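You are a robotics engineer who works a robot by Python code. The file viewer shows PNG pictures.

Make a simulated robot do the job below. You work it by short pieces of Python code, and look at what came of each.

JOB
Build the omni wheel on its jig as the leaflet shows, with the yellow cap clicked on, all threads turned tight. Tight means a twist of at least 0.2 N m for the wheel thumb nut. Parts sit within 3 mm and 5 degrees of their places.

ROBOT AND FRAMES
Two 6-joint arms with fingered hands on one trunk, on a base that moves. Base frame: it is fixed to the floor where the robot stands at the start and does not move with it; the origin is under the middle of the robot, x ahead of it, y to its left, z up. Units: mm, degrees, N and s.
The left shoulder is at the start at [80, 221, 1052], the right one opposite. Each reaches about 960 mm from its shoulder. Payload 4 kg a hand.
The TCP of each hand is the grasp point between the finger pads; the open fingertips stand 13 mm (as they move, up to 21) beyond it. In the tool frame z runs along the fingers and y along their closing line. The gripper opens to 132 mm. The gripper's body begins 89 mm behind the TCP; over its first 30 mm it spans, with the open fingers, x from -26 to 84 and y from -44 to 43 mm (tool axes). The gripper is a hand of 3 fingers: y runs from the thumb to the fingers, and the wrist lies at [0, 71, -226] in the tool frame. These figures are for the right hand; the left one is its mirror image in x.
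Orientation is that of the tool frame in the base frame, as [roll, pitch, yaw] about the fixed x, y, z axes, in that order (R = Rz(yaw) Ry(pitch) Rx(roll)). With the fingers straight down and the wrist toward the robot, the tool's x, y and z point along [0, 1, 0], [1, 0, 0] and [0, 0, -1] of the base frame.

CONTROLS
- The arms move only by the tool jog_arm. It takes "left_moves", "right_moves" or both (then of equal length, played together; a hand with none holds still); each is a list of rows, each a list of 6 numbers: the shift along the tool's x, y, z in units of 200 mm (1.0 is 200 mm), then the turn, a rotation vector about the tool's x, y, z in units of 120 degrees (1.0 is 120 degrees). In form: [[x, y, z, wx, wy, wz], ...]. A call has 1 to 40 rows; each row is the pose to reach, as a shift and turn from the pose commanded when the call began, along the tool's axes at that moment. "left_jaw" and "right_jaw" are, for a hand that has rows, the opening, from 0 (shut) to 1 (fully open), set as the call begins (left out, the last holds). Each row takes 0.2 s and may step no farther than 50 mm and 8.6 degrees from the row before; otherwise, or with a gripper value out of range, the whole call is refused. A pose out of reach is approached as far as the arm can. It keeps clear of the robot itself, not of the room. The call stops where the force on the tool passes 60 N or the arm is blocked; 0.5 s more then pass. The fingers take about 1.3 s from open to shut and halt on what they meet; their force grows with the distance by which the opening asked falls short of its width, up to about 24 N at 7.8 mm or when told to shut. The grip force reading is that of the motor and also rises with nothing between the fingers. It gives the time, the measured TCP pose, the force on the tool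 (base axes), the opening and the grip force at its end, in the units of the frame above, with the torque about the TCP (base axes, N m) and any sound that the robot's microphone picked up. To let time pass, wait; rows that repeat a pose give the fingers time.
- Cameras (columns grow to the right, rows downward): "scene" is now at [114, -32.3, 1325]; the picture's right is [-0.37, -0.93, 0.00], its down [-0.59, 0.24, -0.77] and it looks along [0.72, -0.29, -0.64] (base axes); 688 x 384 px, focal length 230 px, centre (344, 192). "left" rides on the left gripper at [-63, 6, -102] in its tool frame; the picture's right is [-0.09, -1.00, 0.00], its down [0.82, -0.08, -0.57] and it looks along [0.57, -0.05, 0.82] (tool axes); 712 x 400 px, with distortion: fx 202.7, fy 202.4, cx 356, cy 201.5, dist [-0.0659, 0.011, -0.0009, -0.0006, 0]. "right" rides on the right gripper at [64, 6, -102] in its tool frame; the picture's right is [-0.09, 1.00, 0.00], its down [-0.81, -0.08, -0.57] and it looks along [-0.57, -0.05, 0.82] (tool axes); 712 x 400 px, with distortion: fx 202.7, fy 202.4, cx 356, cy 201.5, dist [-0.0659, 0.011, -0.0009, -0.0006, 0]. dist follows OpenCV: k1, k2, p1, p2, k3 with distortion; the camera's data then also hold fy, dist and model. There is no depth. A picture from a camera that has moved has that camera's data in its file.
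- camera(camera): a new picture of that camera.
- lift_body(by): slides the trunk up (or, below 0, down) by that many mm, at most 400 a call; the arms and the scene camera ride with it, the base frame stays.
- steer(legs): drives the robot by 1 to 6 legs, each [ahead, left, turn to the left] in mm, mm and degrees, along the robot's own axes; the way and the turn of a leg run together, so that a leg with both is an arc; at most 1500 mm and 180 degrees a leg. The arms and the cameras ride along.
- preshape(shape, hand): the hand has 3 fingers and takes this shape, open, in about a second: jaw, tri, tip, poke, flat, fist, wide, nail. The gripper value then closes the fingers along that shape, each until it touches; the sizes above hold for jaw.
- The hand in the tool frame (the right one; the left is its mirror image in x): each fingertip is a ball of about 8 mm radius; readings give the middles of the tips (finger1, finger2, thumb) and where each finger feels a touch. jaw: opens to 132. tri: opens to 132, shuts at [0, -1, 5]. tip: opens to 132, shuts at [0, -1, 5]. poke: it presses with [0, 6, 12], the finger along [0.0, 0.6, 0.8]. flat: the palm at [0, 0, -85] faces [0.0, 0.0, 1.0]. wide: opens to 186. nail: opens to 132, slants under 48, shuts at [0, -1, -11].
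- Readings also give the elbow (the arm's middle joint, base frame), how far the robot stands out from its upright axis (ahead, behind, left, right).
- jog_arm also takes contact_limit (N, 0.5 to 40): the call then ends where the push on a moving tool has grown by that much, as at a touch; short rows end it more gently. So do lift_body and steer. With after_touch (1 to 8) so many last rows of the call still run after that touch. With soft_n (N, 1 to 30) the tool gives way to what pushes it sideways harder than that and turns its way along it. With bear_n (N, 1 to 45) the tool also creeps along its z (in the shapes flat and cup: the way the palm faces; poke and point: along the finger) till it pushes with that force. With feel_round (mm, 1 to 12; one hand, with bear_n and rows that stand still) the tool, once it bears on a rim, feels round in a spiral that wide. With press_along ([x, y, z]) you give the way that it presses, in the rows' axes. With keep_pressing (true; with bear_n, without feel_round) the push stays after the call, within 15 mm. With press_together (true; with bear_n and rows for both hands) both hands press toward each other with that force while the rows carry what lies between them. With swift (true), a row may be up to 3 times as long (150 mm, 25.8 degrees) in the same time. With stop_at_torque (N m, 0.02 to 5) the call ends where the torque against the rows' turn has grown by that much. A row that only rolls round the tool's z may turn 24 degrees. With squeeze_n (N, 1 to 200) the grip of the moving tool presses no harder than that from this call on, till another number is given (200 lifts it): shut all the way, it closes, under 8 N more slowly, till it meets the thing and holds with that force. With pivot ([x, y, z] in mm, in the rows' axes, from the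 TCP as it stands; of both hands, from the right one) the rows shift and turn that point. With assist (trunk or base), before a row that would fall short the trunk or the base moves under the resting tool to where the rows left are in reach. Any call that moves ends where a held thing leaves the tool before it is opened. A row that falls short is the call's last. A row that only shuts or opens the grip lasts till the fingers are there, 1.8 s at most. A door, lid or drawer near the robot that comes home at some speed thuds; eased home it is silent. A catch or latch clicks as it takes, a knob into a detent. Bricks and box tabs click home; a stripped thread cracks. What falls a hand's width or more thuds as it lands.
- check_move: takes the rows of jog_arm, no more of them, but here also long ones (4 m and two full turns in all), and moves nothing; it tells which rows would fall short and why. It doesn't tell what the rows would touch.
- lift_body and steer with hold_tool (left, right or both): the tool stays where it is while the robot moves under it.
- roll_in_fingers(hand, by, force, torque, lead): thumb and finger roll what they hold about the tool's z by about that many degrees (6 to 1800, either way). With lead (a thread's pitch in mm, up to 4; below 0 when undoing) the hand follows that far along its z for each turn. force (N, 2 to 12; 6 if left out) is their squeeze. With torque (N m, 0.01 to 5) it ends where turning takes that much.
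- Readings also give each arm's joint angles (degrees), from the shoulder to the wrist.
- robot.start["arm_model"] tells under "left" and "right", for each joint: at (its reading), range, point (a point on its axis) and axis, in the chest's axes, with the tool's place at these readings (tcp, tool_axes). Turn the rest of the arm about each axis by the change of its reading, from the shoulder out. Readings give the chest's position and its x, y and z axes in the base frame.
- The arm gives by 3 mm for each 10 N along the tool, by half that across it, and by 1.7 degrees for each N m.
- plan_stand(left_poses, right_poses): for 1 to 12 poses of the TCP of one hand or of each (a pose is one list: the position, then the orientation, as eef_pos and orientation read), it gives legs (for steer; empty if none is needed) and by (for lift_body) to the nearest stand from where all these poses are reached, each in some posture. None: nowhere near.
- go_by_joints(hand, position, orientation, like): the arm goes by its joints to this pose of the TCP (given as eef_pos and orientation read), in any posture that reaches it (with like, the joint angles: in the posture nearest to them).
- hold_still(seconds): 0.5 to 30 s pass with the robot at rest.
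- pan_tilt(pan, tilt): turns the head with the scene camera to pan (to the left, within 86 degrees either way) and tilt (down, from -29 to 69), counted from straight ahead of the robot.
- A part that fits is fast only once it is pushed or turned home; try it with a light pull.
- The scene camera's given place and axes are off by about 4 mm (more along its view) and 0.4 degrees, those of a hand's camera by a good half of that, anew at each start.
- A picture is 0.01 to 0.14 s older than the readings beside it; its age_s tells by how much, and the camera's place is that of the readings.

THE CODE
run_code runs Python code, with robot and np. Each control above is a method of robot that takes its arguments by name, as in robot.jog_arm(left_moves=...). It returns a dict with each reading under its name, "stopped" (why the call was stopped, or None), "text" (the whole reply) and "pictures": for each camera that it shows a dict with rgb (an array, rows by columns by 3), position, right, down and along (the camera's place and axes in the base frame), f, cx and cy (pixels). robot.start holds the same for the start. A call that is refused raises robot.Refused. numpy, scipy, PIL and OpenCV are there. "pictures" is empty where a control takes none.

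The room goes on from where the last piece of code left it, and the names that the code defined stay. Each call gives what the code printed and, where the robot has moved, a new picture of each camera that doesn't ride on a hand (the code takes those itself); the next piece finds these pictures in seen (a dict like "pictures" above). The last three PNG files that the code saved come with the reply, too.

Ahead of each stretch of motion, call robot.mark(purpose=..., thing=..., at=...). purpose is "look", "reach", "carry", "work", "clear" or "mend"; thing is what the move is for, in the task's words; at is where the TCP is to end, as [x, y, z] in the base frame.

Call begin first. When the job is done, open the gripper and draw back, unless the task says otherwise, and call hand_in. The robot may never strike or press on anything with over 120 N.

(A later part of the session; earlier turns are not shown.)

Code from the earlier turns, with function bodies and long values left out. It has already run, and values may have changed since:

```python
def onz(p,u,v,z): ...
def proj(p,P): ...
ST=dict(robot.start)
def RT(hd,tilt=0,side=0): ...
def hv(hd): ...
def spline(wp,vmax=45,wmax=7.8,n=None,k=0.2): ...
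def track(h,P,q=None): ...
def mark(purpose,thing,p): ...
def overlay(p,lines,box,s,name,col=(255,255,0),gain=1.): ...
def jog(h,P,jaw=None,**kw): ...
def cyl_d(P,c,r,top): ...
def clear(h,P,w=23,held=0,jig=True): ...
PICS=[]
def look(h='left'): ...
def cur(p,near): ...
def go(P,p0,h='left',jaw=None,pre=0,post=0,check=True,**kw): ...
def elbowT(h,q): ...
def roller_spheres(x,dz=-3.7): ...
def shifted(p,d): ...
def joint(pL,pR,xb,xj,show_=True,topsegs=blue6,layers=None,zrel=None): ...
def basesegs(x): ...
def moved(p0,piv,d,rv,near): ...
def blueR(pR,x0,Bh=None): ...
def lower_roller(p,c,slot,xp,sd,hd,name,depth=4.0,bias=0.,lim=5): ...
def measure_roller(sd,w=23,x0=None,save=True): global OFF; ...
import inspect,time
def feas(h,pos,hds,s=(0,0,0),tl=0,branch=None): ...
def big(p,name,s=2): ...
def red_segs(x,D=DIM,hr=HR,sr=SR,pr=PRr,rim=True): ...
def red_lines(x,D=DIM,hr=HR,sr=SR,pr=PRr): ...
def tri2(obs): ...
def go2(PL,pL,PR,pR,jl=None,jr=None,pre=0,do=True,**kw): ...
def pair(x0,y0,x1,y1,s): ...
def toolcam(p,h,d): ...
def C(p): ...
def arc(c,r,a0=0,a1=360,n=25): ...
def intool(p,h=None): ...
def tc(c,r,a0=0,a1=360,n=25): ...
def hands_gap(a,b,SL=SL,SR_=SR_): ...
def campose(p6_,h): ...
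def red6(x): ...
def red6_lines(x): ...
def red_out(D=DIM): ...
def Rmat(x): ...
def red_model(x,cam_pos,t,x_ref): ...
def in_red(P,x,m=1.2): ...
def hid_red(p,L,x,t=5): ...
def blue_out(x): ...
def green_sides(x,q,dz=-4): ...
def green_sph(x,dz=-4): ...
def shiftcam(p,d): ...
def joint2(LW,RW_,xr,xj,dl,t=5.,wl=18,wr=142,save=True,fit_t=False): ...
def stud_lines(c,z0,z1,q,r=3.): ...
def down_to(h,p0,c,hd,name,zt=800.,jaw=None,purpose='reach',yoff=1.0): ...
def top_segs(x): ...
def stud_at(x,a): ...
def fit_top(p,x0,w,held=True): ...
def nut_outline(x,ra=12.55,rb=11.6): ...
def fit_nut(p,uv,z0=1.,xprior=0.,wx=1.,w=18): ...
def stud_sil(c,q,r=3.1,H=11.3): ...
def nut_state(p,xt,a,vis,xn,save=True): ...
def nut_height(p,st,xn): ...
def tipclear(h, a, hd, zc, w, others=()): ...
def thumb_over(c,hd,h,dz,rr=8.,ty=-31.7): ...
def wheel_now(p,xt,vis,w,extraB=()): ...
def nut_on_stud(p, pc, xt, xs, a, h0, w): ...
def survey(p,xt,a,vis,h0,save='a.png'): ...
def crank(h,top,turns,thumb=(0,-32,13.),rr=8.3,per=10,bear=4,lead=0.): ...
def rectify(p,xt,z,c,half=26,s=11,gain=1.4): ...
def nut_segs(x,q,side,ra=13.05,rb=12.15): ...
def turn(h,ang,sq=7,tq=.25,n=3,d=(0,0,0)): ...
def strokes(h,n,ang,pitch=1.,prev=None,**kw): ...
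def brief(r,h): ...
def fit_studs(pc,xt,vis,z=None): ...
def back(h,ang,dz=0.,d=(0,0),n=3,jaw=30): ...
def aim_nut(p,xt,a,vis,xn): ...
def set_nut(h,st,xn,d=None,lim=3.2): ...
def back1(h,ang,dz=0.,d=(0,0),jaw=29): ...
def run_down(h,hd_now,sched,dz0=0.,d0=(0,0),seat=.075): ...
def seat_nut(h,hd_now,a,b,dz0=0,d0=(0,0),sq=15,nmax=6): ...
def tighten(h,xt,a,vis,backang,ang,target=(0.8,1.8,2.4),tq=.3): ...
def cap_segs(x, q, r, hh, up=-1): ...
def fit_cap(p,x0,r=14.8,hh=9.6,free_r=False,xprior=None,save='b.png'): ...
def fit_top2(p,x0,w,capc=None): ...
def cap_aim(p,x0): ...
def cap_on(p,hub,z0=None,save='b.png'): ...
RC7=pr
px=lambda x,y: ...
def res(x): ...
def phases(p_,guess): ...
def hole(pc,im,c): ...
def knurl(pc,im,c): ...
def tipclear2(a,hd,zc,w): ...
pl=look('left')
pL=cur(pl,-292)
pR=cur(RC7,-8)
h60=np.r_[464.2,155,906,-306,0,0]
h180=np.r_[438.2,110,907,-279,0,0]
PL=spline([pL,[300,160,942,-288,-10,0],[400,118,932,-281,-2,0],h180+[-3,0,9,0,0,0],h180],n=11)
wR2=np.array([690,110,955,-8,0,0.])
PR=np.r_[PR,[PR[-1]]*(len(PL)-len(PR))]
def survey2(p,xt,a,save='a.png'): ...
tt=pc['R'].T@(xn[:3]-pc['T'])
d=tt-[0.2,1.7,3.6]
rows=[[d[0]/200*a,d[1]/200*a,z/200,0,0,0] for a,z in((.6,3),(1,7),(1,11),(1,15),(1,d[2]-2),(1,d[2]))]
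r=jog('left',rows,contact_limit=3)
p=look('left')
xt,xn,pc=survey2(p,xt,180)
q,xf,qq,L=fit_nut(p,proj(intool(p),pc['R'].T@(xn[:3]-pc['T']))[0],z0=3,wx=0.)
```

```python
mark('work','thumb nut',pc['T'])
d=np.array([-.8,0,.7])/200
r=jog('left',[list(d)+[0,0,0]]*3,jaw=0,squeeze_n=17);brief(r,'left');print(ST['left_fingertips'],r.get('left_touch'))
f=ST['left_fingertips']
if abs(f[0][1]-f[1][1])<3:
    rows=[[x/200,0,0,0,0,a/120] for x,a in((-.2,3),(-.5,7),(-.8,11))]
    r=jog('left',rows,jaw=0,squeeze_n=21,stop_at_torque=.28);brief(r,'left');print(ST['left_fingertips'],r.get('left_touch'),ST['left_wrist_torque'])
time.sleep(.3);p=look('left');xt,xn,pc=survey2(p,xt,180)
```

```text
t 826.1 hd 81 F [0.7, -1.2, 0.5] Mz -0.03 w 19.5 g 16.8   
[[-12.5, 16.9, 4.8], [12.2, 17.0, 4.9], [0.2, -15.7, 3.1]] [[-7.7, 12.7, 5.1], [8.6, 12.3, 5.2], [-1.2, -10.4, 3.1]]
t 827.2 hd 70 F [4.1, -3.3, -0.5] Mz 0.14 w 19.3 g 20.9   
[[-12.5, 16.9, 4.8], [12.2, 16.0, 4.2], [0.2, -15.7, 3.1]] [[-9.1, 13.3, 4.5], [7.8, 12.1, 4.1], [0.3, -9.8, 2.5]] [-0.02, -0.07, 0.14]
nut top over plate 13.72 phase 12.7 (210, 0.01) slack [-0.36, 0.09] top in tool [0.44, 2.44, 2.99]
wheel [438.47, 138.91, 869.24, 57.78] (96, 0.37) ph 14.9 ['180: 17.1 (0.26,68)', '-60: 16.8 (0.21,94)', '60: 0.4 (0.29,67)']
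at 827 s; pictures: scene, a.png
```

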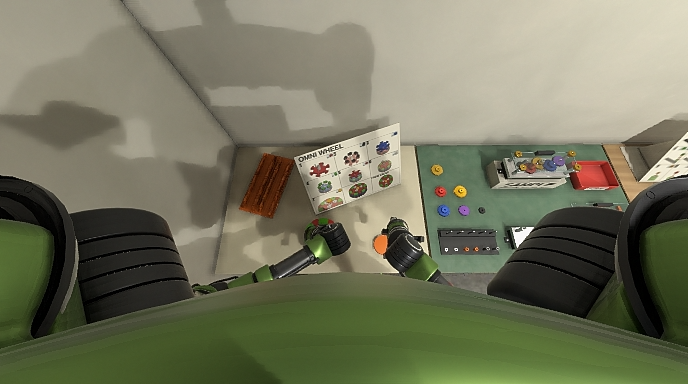

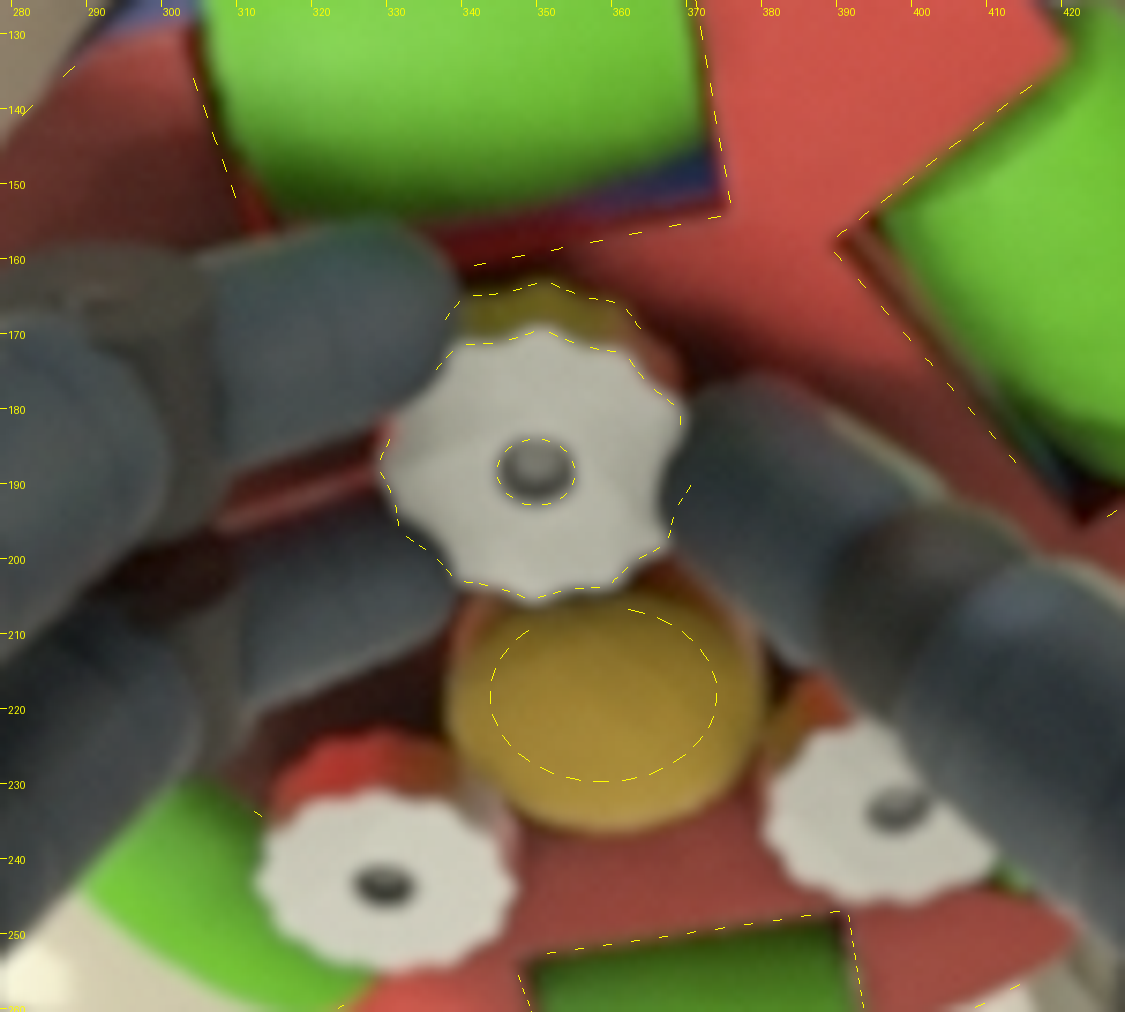

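```python
rows=[[x/200,0,0,0,0,a/120] for x,a in((-.2,3),(-.5,7),(-.7,11))]
r=jog('left',rows,jaw=0,squeeze_n=24,stop_at_torque=.2);brief(r,'left');print(ST['left_fingertips'],r.get('left_touch'),ST['left_wrist_torque'])
time.sleep(.3);p=look('left');xt,xn,pc=survey2(p,xt,180)
```

```text
t 828.2 hd 60 F [4.6, -5.1, 0.8] Mz 0.2 w 19.3 g 24.1   
[[-12.2, 17.1, 3.8], [11.9, 14.7, 4.0], [0.2, -15.7, 3.1]] [[-7.8, 13.7, 5.0], [8.9, 11.8, 3.6], [0.4, -11.1, 2.9]] [-0.01, -0.05, 0.2]
nut top over plate 13.78 phase 5.2 (207, 0.01) slack [-0.33, 0.16] top in tool [0.3, 2.16, 2.15]
wheel [438.14, 140.23, 869.78, 57.71] (111, 0.24) ph 7.5 ['180: 8.9 (0.26,66)', '-60: 17.1 (0.19,94)', '60: -']
at 828 s; pictures: scene, a.png
```

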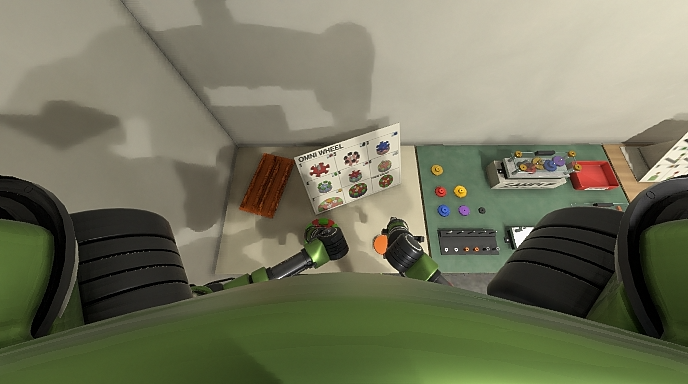

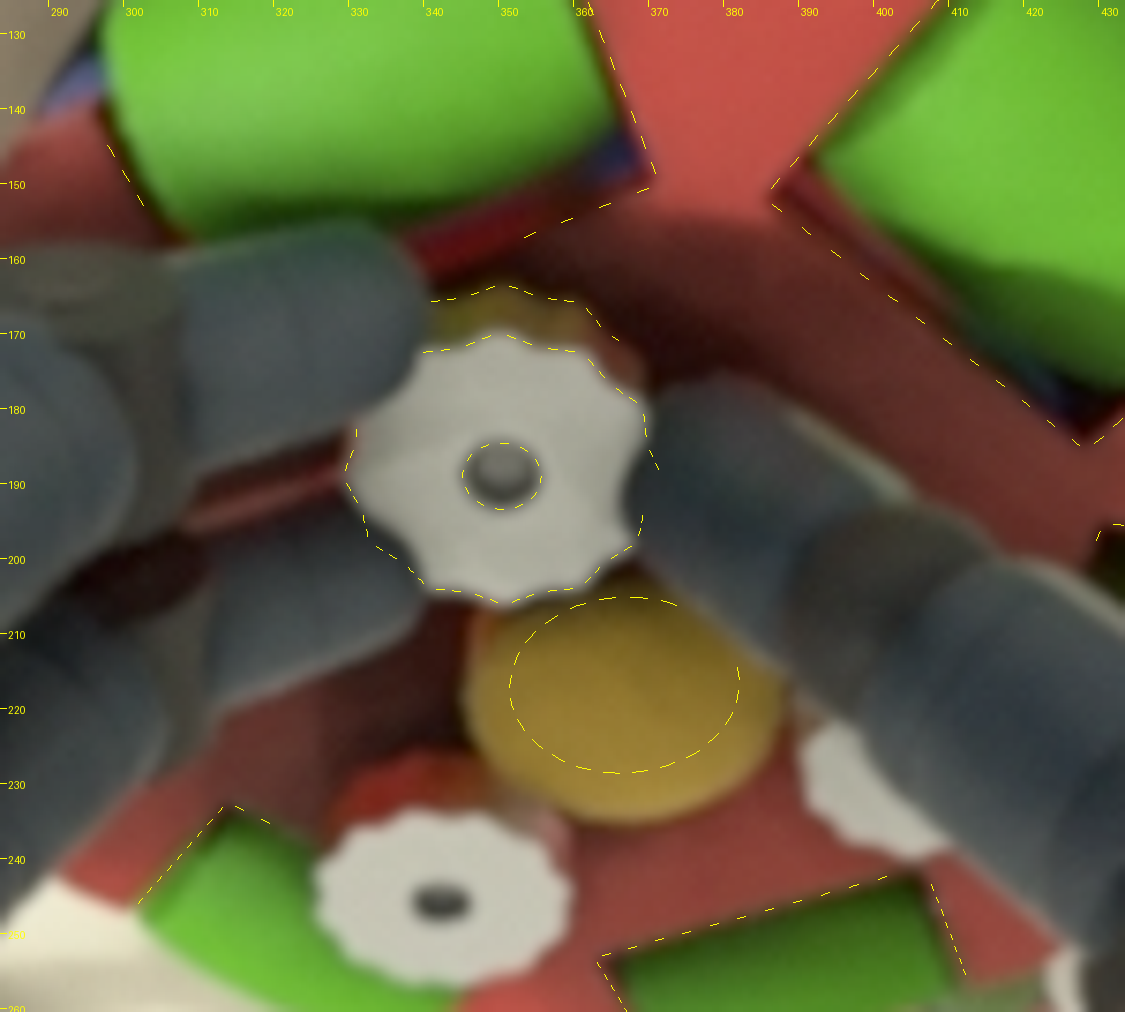

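```python
r=back('left',20,dz=-.4,d=(0,0),n=2,jaw=29);time.sleep(.4)
p=look('left');xt,xn,pc=survey2(p,xt,180,save=None);uv=proj(pc,xn[:3])[0];print(uv,ST['left_fingertips'])
cc=onz(intool(p),*uv,(pc['R'].T@(xn[:3]-pc['T']))[2]);d=np.clip(cc-[.5,1.2,2.8],-1.5,1.5);print(d)
r=jog('left',[list(d/200)+[0,0,0]]*3,jaw=0,squeeze_n=19);brief(r,'left');print(ST['left_fingertips'],r.get('left_touch'))
f=ST['left_fingertips']
if abs(f[0][1]-f[1][1])<3:
    rows=[[x/200,0,0,0,0,a/120] for x,a in((-.3,3),(-.7,7),(-1.1,11),(-1.4,15))]
    r=jog('left',rows,jaw=0,squeeze_n=24,stop_at_torque=.33);brief(r,'left');print(ST['left_fingertips'],r.get('left_touch'),ST['left_wrist_torque'])
time.sleep(.3);p=look('left');xt,xn,pc=survey2(p,xt,180)
```

```text
t 831.1 hd 79 F [-0.3, -0.1, 0.9] Mz 0.03 w 29.1 g 0.0   
nut top over plate 13.68 phase 4.9 (224, 0.03) slack [-0.46, 0.0] top in tool [2.16, 1.09, 3.89]
wheel [437.39, 139.76, 870.14, 57.64] (84, 0.29) ph 7.3 ['180: 7.9 (0.39,97)', '-60: 16.1 (0.23,94)', '60: 2.6 (0.25,94)']
[352.  190.3] [[-12.2, 23.7, 4.8], [11.4, 21.9, 4.9], [-0.4, -23.6, 3.4]]
[ 1.5 -0.1  1.1]
t 832.4 hd 79 F [-1.4, -0.2, -0.1] Mz -0.02 w 19.4 g 18.9   
[[-12.0, 16.1, 5.1], [11.8, 17.0, 5.5], [0.1, -17.6, 2.9]] [[-8.2, 11.6, 5.1], [8.0, 13.4, 5.2], [0.3, -11.1, 2.9]]
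t 833.7 hd 64 F [0.1, -4.4, -1.2] Mz 0.21 w 20.0 g 23.7   
[[-11.7, 15.5, 4.7], [11.2, 15.7, 4.0], [0.1, -17.6, 2.9]] [[-8.4, 11.0, 4.2], [9.6, 11.9, 4.4], [0.6, -10.5, 3.8]] [-0.02, -0.01, 0.21]
nut top over plate 13.82 phase 28.1 (210, 0.01) slack [-0.38, 0.13] top in tool [1.72, 1.63, 2.63]
wheel [438.27, 139.23, 869.94, 56.43] (100, 0.3) ph 1.7 ['180: 1.8 (0.24,75)', '-60: 17.5 (0.23,94)', '60: -']
at 834 s; pictures: scene, a.png
```

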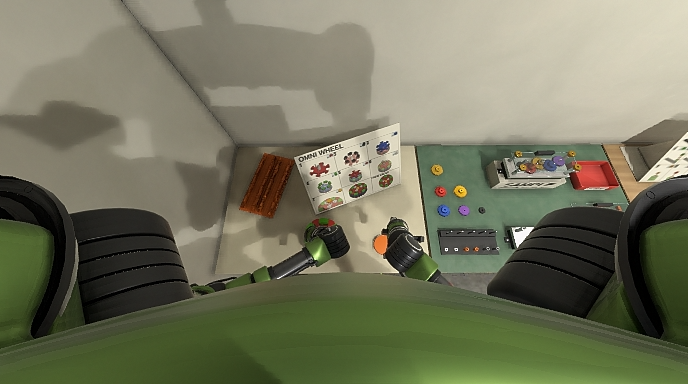

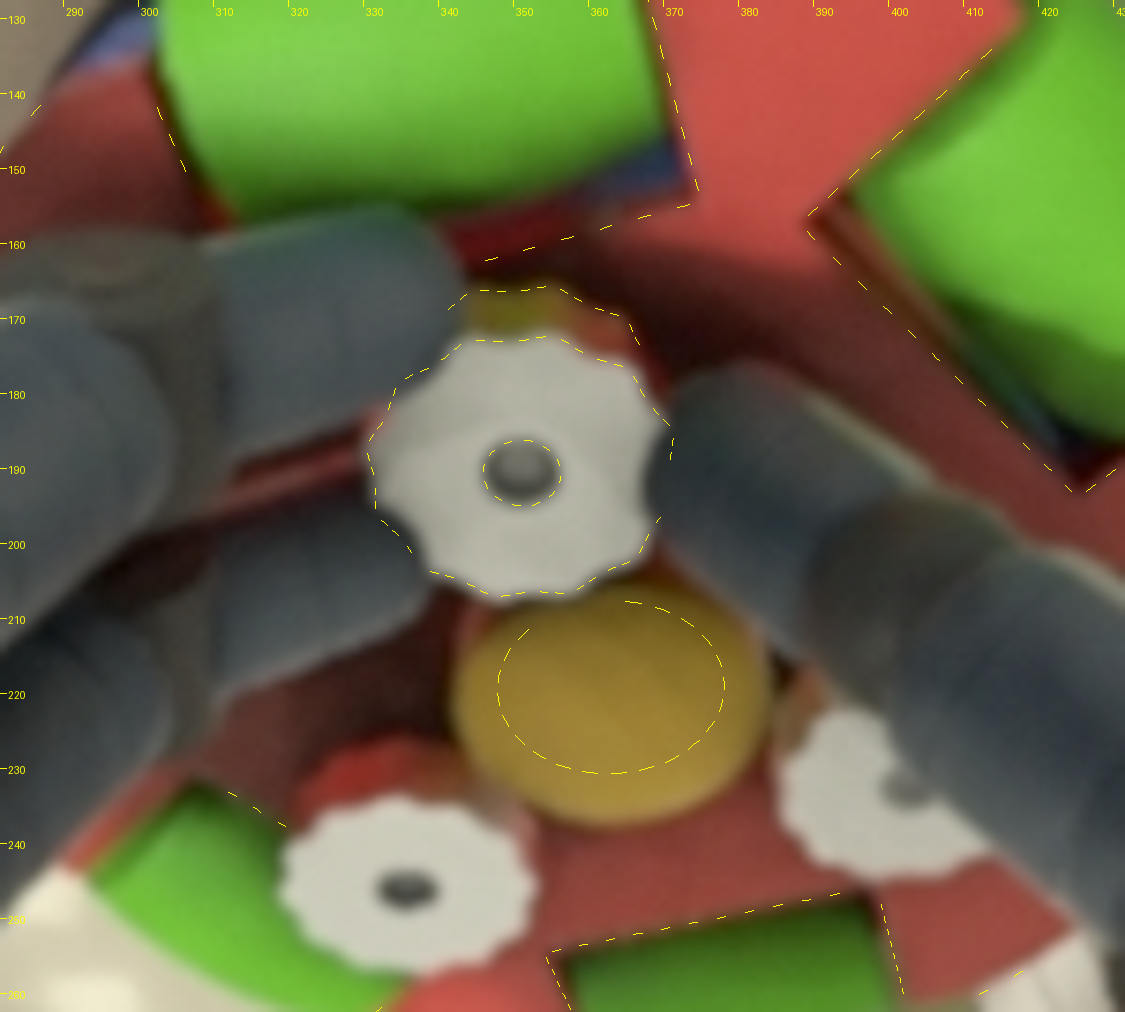

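```python
rows=[[x/200,0,0,0,0,a/120] for x,a in((0,3),(-.1,6),(-.2,8.5))]
r=jog('left',rows,jaw=0,squeeze_n=24,stop_at_torque=.15);brief(r,'left');print(ST['left_fingertips'],r.get('left_touch'),ST['left_wrist_torque'])
time.sleep(.3);p=look('left');xt,xn,pc=survey2(p,xt,180)
```

```text
t 834.7 hd 56 F [1.0, -5.4, -0.4] Mz 0.28 w 20.1 g 23.6   
[[-11.7, 15.5, 4.7], [11.2, 15.7, 4.0], [0.1, -17.6, 2.9]] [[-8.2, 9.9, 5.2], [9.3, 12.6, 3.9], [1.0, -11.6, 3.7]] [0.0, 0.02, 0.28]
nut top over plate 13.78 phase 21.5 (209, 0.01) slack [-0.39, 0.21] top in tool [1.83, 1.21, 2.38]
wheel [438.69, 138.88, 868.52, 55.97] (109, 0.24) ph 25.6 ['180: 26.7 (0.28,69)', '-60: 16.7 (0.22,94)', '60: -']
at 835 s; pictures: scene, a.png
```

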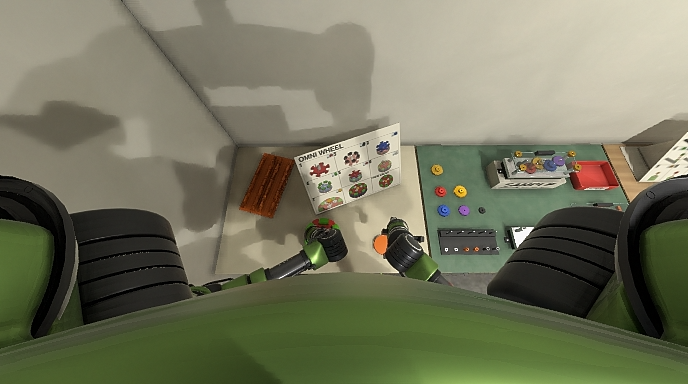

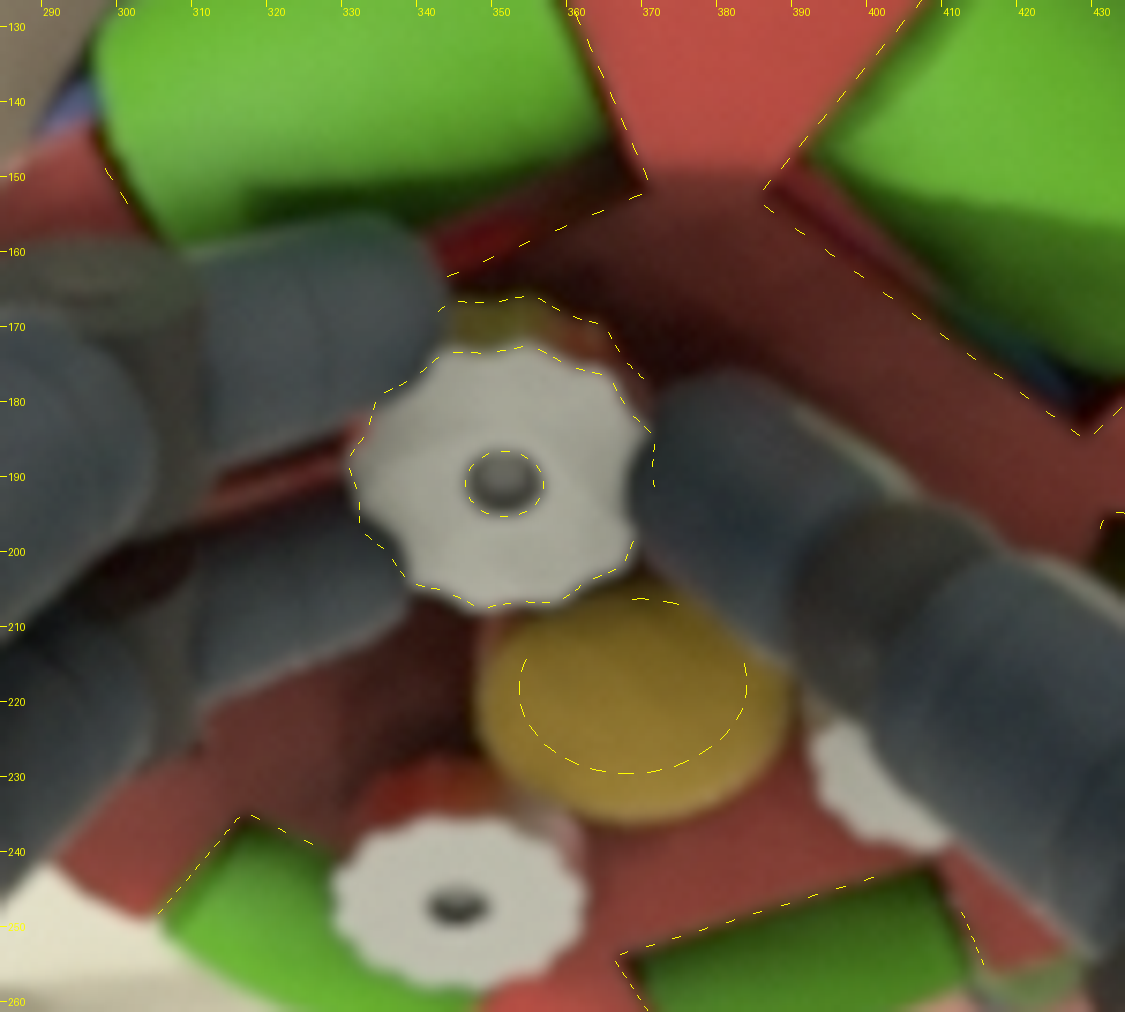

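```python
r=jog('left',[[0.]*6],jaw=29);brief(r,'left');time.sleep(.3)
p=look('left');xt,xn,pc=survey2(p,xt,180,save=None);p0=cur(p,-304);print(p0.round(1))
wa=xt[3]-59.9;hdn=-360+55+wa
g=np.r_[np.r_[xt[:2]+[-.25,-.3],0]+30*hv(-60+wa),hdn,0,0];g[2]=xt[2]+36;g[:3]-=RT(hdn)@[.3,1.3,0]
P=np.r_[[p0+[0,0,8,0,0,0]],spline([p0+[0,0,8,0,0,0],p0+[0,0,20,0,0,0],np.r_[(p0[:2]+g[:2])/2,g[2]+4,(p0[3]+hdn)/2,0,0],g],vmax=22)];print(P.round(0))
mark('mend','thumb nut',g-[0,0,19,0,0,0]);r=go(P,p0,h='left');time.sleep(.5)
p=look('left');xt,xn,pc=survey2(p,xt,-60)
```

```text
t 836.4 hd 56 F [-0.5, -0.3, -1.5] Mz 0.0 w 26.8 g 0.0 [[-15.8, 16.8, 13.1], None, None]  
nut top over plate 13.78 phase 16.9 (224, 0.02) slack [-0.28, 0.12] top in tool [1.79, 0.51, 3.1]
wheel [438.72, 139.08, 868.18, 55.0] (124, 0.28) ph 21.9 ['180: 25.7 (0.37,92)', '-60: 16.9 (0.22,94)', '60: -']
[ 434.2  107.8  885.1 -303.9    0.2   -0.2]
[[ 434.  108.  893. -304.    0.   -0.]
 [ 434.  108.  899. -304.    0.   -0.]
 [ 437.  111.  907. -304.    0.   -0.]
 [ 446.  125.  908. -306.    0.   -0.]
 [ 455.  139.  908. -308.    0.    0.]
 [ 461.  148.  906. -309.    0.    0.]
 [ 464.  152.  904. -310.    0.    0.]]
t 838.9 stopped None
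left [636.4, -226.3, 905.8] [-179.9, 0.1, -66.3] F [0.4, 0.1, 0.9] M [-0.03, 0.0, 0.0] w 28.0 g 0.1 q [-55.4, -18.4, 0.0, 105.2, -38.7, -97.1, -76.5]
   >> ["left joints allow a turn about the tool's z of: [80.0, -30.0]"]
nut top over plate 13.81 phase 10.8 (218, 0.03) slack [0.04, -0.11] top in tool [-0.41, 0.31, 22.68]
wheel [438.74, 140.54, 870.68, 55.02] (136, 0.27) ph 15.8 ['180: 26.4 (0.42,130)', '-60: 17.0 (0.35,97)', '60: 2.7 (0.41,98)']
at 839 s; pictures: scene, a.png
```

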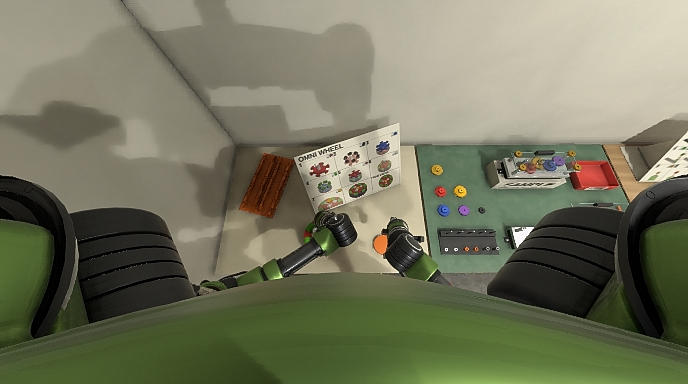

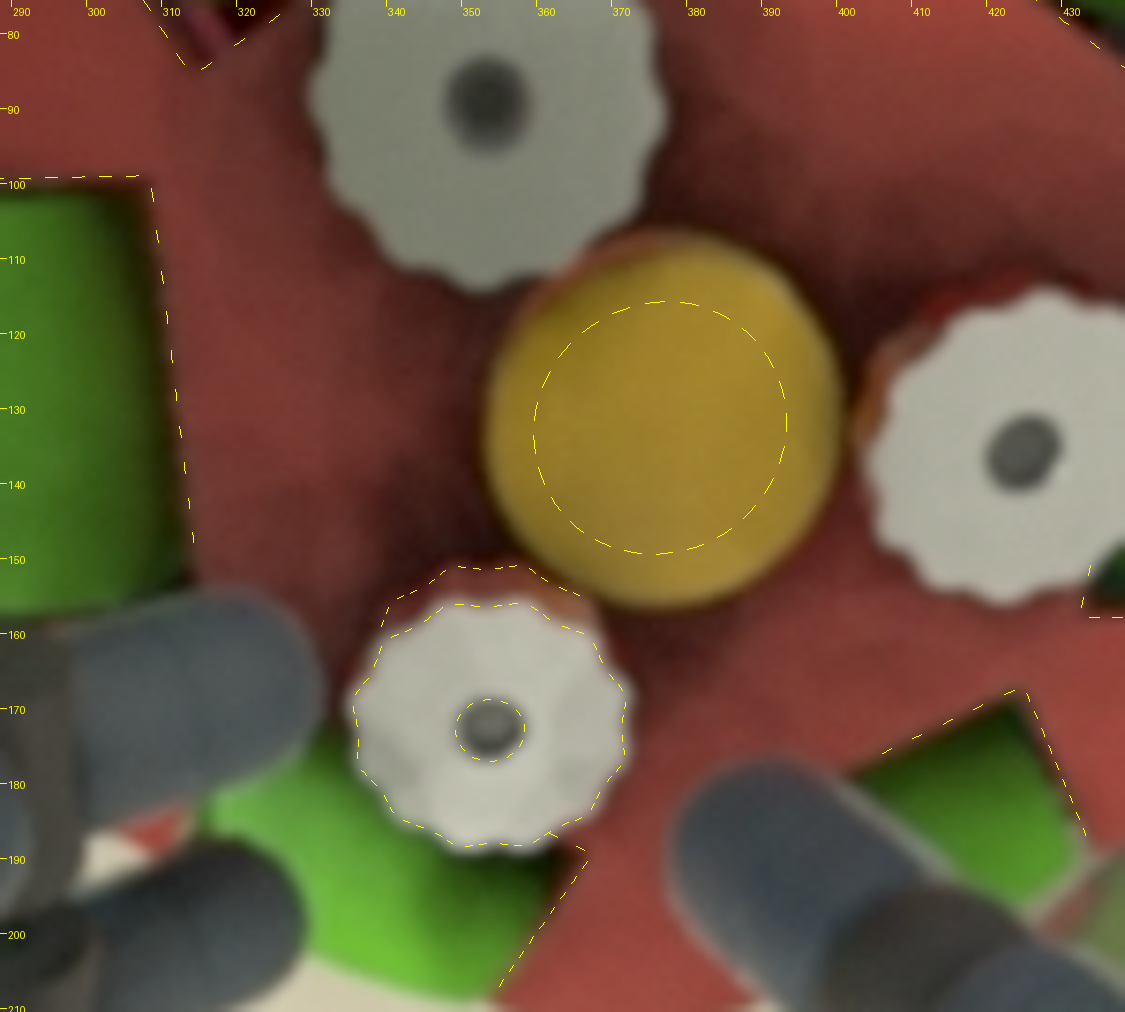

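```python
tt=pc['R'].T@(xn[:3]-pc['T']);d=tt-[0.3,1.1,3.7];print(d)
rows=[[d[0]/200*a,d[1]/200*a,z/200,0,0,0] for a,z in((.6,3),(1,7),(1,11),(1,14.5),(1,d[2]-2),(1,d[2]))]
r=jog('left',rows,contact_limit=3);brief(r,'left');time.sleep(.5)
p=look('left');xt,xn,pc=survey2(p,xt,-60,save=None);tt=pc['R'].T@(xn[:3]-pc['T']);d=tt-[.3,1.1,2.7];print(d)
if not r['stopped'] and np.abs(d).max()<2.2:
    mark('work','thumb nut',pc['T'])
    r=jog('left',[list(d/200)+[0,0,0]]*3,jaw=0,squeeze_n=18);brief(r,'left');print(ST['left_fingertips'],r.get('left_touch'))
    f=ST['left_fingertips']
    if abs(f[0][1]-f[1][1])<3:
        rows=[[x/200,0,0,0,0,a/120] for x,a in((-.3,3),(-.7,7),(-1.0,11),(-1.2,14))]
        r=jog('left',rows,jaw=0,squeeze_n=24,stop_at_torque=.33);brief(r,'left');print(ST['left_fingertips'],r.get('left_touch'),ST['left_wrist_torque'])
    time.sleep(.3);p=look('left');xt,xn,pc=survey2(p,xt,-60)
```

```text
[-0.7 -0.8 19. ]
t 841.0 hd 49 F [-0.7, 0.7, -0.2] Mz -0.02 w 28.0 g 0.0 [None, [16.2, 22.3, 13.8], None]  
nut top over plate 13.98 phase 10.1 (222, 0.03) slack [0.13, -0.18] top in tool [1.13, 1.14, 3.53]
wheel [438.13, 139.88, 868.55, 55.11] (128, 0.26) ph 15.0 ['180: 26.8 (0.44,124)', '-60: 17.0 (0.38,97)', '60: 2.6 (0.42,98)']
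[0.8 0.  0.8]
t 842.2 hd 49 F [-2.2, -0.1, 0.7] Mz 0.04 w 18.1 g 13.0   
[[-12.6, 15.2, 5.6], [12.0, 15.8, 4.9], [-0.3, -17.5, 3.5]] [[-8.1, 11.2, 4.9], [9.3, 10.9, 5.1], [1.2, -12.1, 5.1]]
t 843.5 hd 36 F [3.5, -0.3, -0.1] Mz 0.19 w 18.7 g 24.2   
[[-12.1, 15.3, 4.6], [11.9, 14.4, 4.0], [-0.5, -17.2, 3.4]] [[-9.1, 11.9, 4.6], [7.9, 11.1, 4.4], [0.7, -10.9, 2.8]] [0.02, 0.04, 0.19]
nut top over plate 13.60 phase 8.2 (215, 0.01) slack [0.02, -0.07] top in tool [0.37, 1.46, 2.02]
wheel [439.68, 140.68, 869.79, 54.17] (129, 0.24) ph 14.1 ['180: 26.8 (0.39,110)', '-60: 14.7 (0.24,82)', '60: 2.6 (0.43,100)']
at 844 s; pictures: scene, a.png
```

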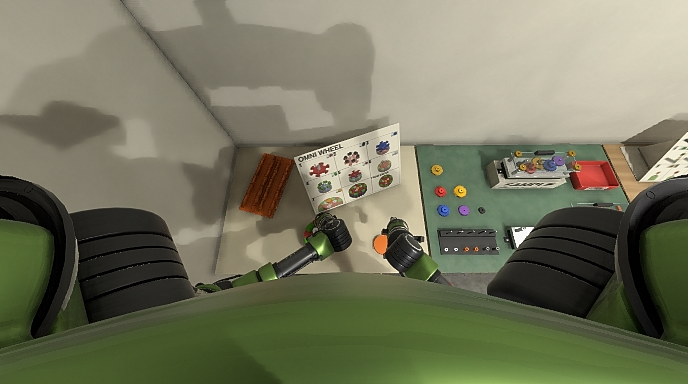

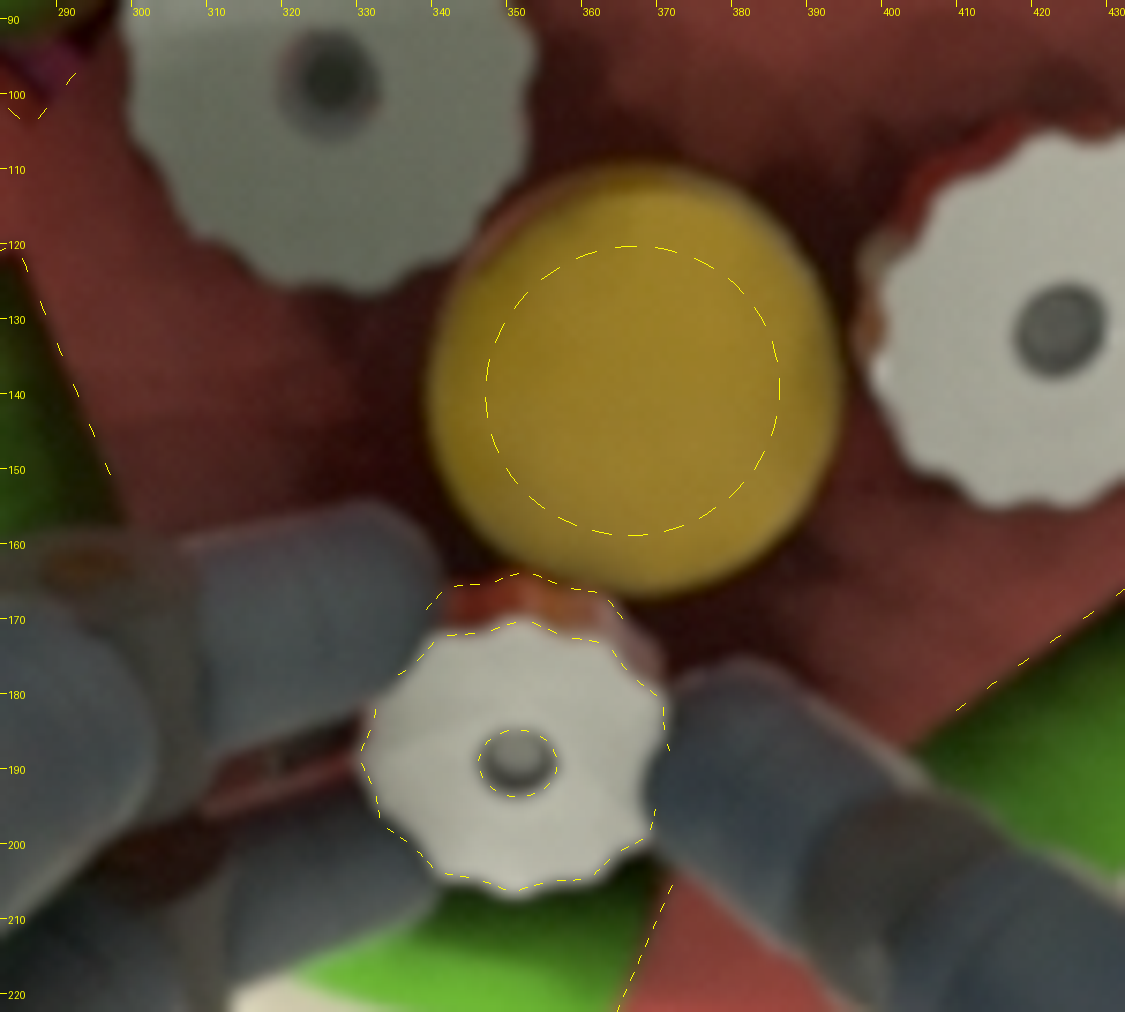

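```python
rows=[[x/200,0,0,0,0,a/120] for x,a in((-.1,3),(-.2,6.5))]
r=jog('left',rows,jaw=0,squeeze_n=24,stop_at_torque=.15);brief(r,'left');print(ST['left_fingertips'],r.get('left_touch'),ST['left_wrist_torque'])
time.sleep(.3);p=look('left');xt,xn,pc=survey2(p,xt,-60)
```

```text
t 844.5 hd 29 F [2.6, -0.3, 0.1] Mz 0.23 w 18.7 g 24.0   
[[-12.1, 15.3, 4.6], [11.9, 14.4, 4.0], [-0.5, -17.2, 3.4]] [[-8.7, 11.8, 5.8], [7.7, 11.2, 3.8], [0.0, -10.4, 2.9]] [0.0, 0.04, 0.23]
nut top over plate 13.58 phase 3.6 (216, 0.01) slack [0.0, -0.06] top in tool [0.35, 1.49, 2.04]
wheel [438.9, 140.34, 870.03, 54.17] (126, 0.25) ph 9.4 ['180: 27.0 (0.42,108)', '-60: 11.4 (0.31,74)', '60: 2.5 (0.40,101)']
at 845 s; pictures: scene, a.png
```

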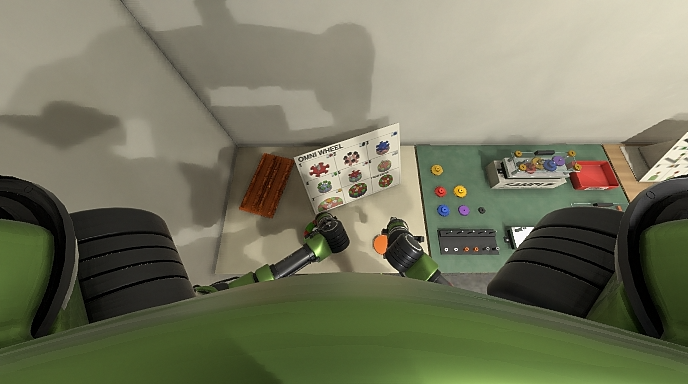

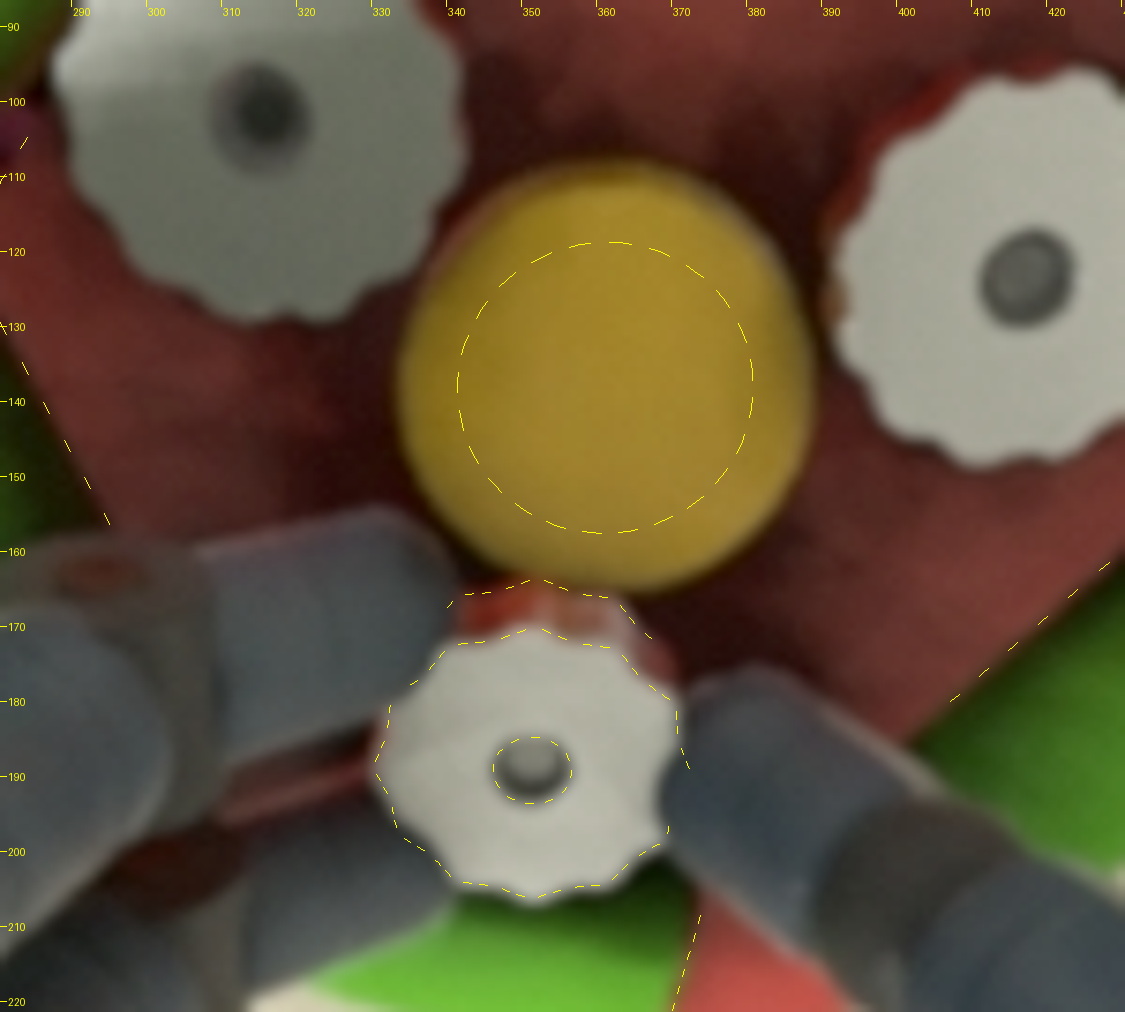

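```python
r=back('left',22,dz=-1.3,d=(0,0),n=2,jaw=29);time.sleep(.4)
p=look('left');xt,xn,pc=survey2(p,xt,-60,save=None);tt=pc['R'].T@(xn[:3]-pc['T']);d=np.clip(tt-[.4,1.2,2.7],-1.5,1.5);print(d)
r=jog('left',[list(d/200)+[0,0,0]]*3,jaw=0,squeeze_n=19);brief(r,'left');print(ST['left_fingertips'],r.get('left_touch'))
f=ST['left_fingertips']
if abs(f[0][1]-f[1][1])<3:
    rows=[[x/200,0,0,0,0,a/120] for x,a in((-.3,3),(-.7,7),(-1.0,11),(-1.3,15),(-1.5,19))]
    r=jog('left',rows,jaw=0,squeeze_n=24,stop_at_torque=.35);brief(r,'left');print(ST['left_fingertips'],r.get('left_touch'),ST['left_wrist_torque'])
time.sleep(.3);p=look('left');xt,xn,pc=survey2(p,xt,-60)
```

```text
t 846.5 hd 51 F [-0.5, 1.1, -0.6] Mz -0.04 w 27.9 g 0.0 [None, [16.0, 22.5, 13.9], None]  
nut top over plate 13.95 phase 4.6 (223, 0.03) slack [0.08, -0.14] top in tool [1.59, 1.9, 3.09]
wheel [438.13, 139.95, 869.4, 54.18] (127, 0.26) ph 10.4 ['180: 26.5 (0.40,125)', '-60: 11.9 (0.38,97)', '60: 2.7 (0.38,98)']
[1.2 0.7 0.4]
t 847.7 hd 51 F [-1.2, -2.3, 0.6] Mz -0.02 w 16.9 g 18.8   
[[-12.0, 16.8, 5.5], [11.6, 15.5, 4.7], [0.3, -16.9, 4.2]] [[-8.2, 12.3, 5.4], [8.2, 11.9, 5.4], [0.3, -11.3, 4.3]]
t 849.5 hd 33 F [0.2, -3.4, -0.2] Mz 0.3 w 17.1 g 24.1   
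[[-12.2, 14.4, 4.9], [11.6, 15.5, 4.7], [0.3, -16.9, 4.2]] [[-8.5, 11.4, 4.8], [9.1, 12.0, 4.8], [1.0, -10.6, 4.1]] [-0.02, -0.01, 0.3]
nut top over plate 13.69 phase 26.1 (208, 0.02) slack [0.01, -0.08] top in tool [1.73, 1.91, 2.57]
wheel [437.92, 139.68, 869.71, 53.88] (127, 0.25) ph 2.2 ['180: 27.1 (0.43,109)', '-60: 1.9 (0.25,77)', '60: 2.6 (0.39,100)']
at 849 s; pictures: scene, a.png
```

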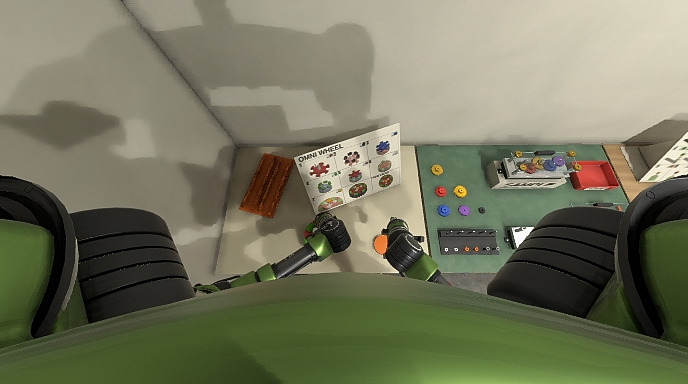

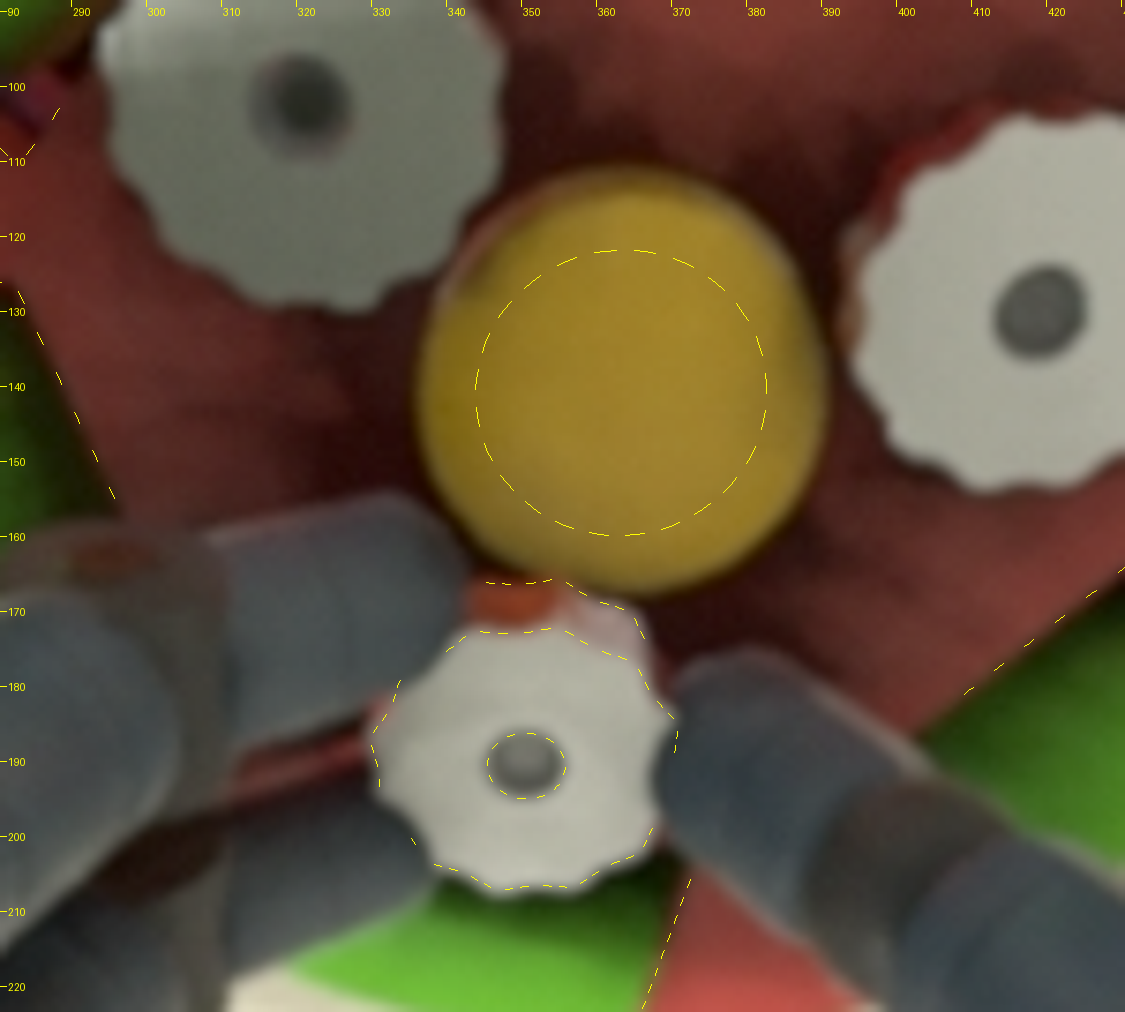

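```python
r=jog('left',[[0.]*6],jaw=29);brief(r,'left');time.sleep(.3)
p=look('left');xt,xn,pc=survey2(p,xt,-60,save=None);pL=cur(p,-327);print(pL.round(1))
pr=look('right');pR=cur(pr,-8);wa=xt[3]-59.9;hdn=-37+wa
g=np.r_[np.r_[xt[:2]+[-.25,-.3],0]+30*hv(60+wa),hdn,0,0];g[2]=908;g[:3]-=RT(hdn)@[0,1.3,0]
wL=np.array([205,208,935,-292,-20,0.])
PL=np.r_[[pL+[0,0,8,0,0,0]],spline([pL+[0,0,8,0,0,0],pL+[0,0,22,0,0,0],pL+[-10,-2,40,2,0,0],[400,148,936,-316,-4,0],[300,172,938,-303,-13,0],wL],n=12)]
PR=np.r_[[pR]*2,spline([pR,[600,125,950,-18,0,0],[480,148,932,-35,0,0],g+[5,0,10,0,0,0],g],n=13)]
PL=np.r_[PL,[PL[-1]]*(len(PR)-len(PL))]
print(clear('left',PL[2:],30),clear('right',PR,60),[round(hands_gap(a,b)) for a,b in zip(PL,PR)])
mark('mend','thumb nut',g-[0,0,20,0,0,0])
r=go2(PL,pL,PR,pR,jr=29/132);time.sleep(.5)
pr=look('right');print(cur(pr,-42).round(1),ST['right_fingertips']);xtR,xnS,pcr=survey2(pr,xt,60)
```

```text
t 850.6 hd 32 F [0.1, 0.2, 0.2] Mz 0.0 w 28.2 g 0.1   
nut top over plate 13.83 phase 26.1 (223, 0.04) slack [0.02, -0.15] top in tool [1.71, 0.6, 2.82]
wheel [438.08, 139.69, 868.74, 54.07] (134, 0.25) ph 2.1 ['180: 27.3 (0.42,111)', '-60: 3.1 (0.36,97)', '60: 2.9 (0.39,100)']
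[ 463.5  151.1  885.4 -327.7   -0.2    0.3]
{'wheel': (23.6, 0), 'hub': (35.7, 0), 'stud': (33.5, 0)} {'wheel': (9.7, 14), 'hub': (33.7, 14), 'stud': (31.4, 14)} [65, 62, 52, 55, 55, 62, 71, 81, 90, 99, 109, 105, 88, 74, 73]
t 854.8 stopped None
left [799.4, -15.2, 935.7] [159.8, -0.2, -48.1] F [0.4, -0.4, -0.1] M [-0.01, -0.02, 0.0] w 29.6 g 0.1 q [24.3, -16.4, 0.0, 110.3, -13.5, -79.4, -135.7]
right [665.8, -181.8, 906.4] [-179.9, -0.3, -158.5] F [-0.3, -0.6, 0.2] M [-0.01, 0.02, -0.02] w 28.2 g 0.1 q [-69.2, 5.2, 0.0, 82.0, 142.4, 101.8, 108.7]
   >> ["left joints allow a turn about the tool's z of: [30.0, -60.0]", "right joints allow a turn about the tool's z of: [20.0, -80.0]"]
[412.7 159.9 907.  -42.8   0.1  -0.2] [[12.0, 22.3, 5.8], [-11.8, 22.5, 4.5], [-0.2, -23.3, 3.9]]
nut top over plate 14.12 phase 26.7 (222, 0.01) slack [0.23, 0.17] top in tool [2.61, 1.78, 22.14]
wheel [437.86, 139.4, 870.8, 54.19] (137, 0.23) ph 2.5 ['180: 26.0 (0.45,112)', '-60: 3.2 (0.44,101)', '60: 2.1 (0.42,87)']
at 855 s; pictures: scene, a.png
```

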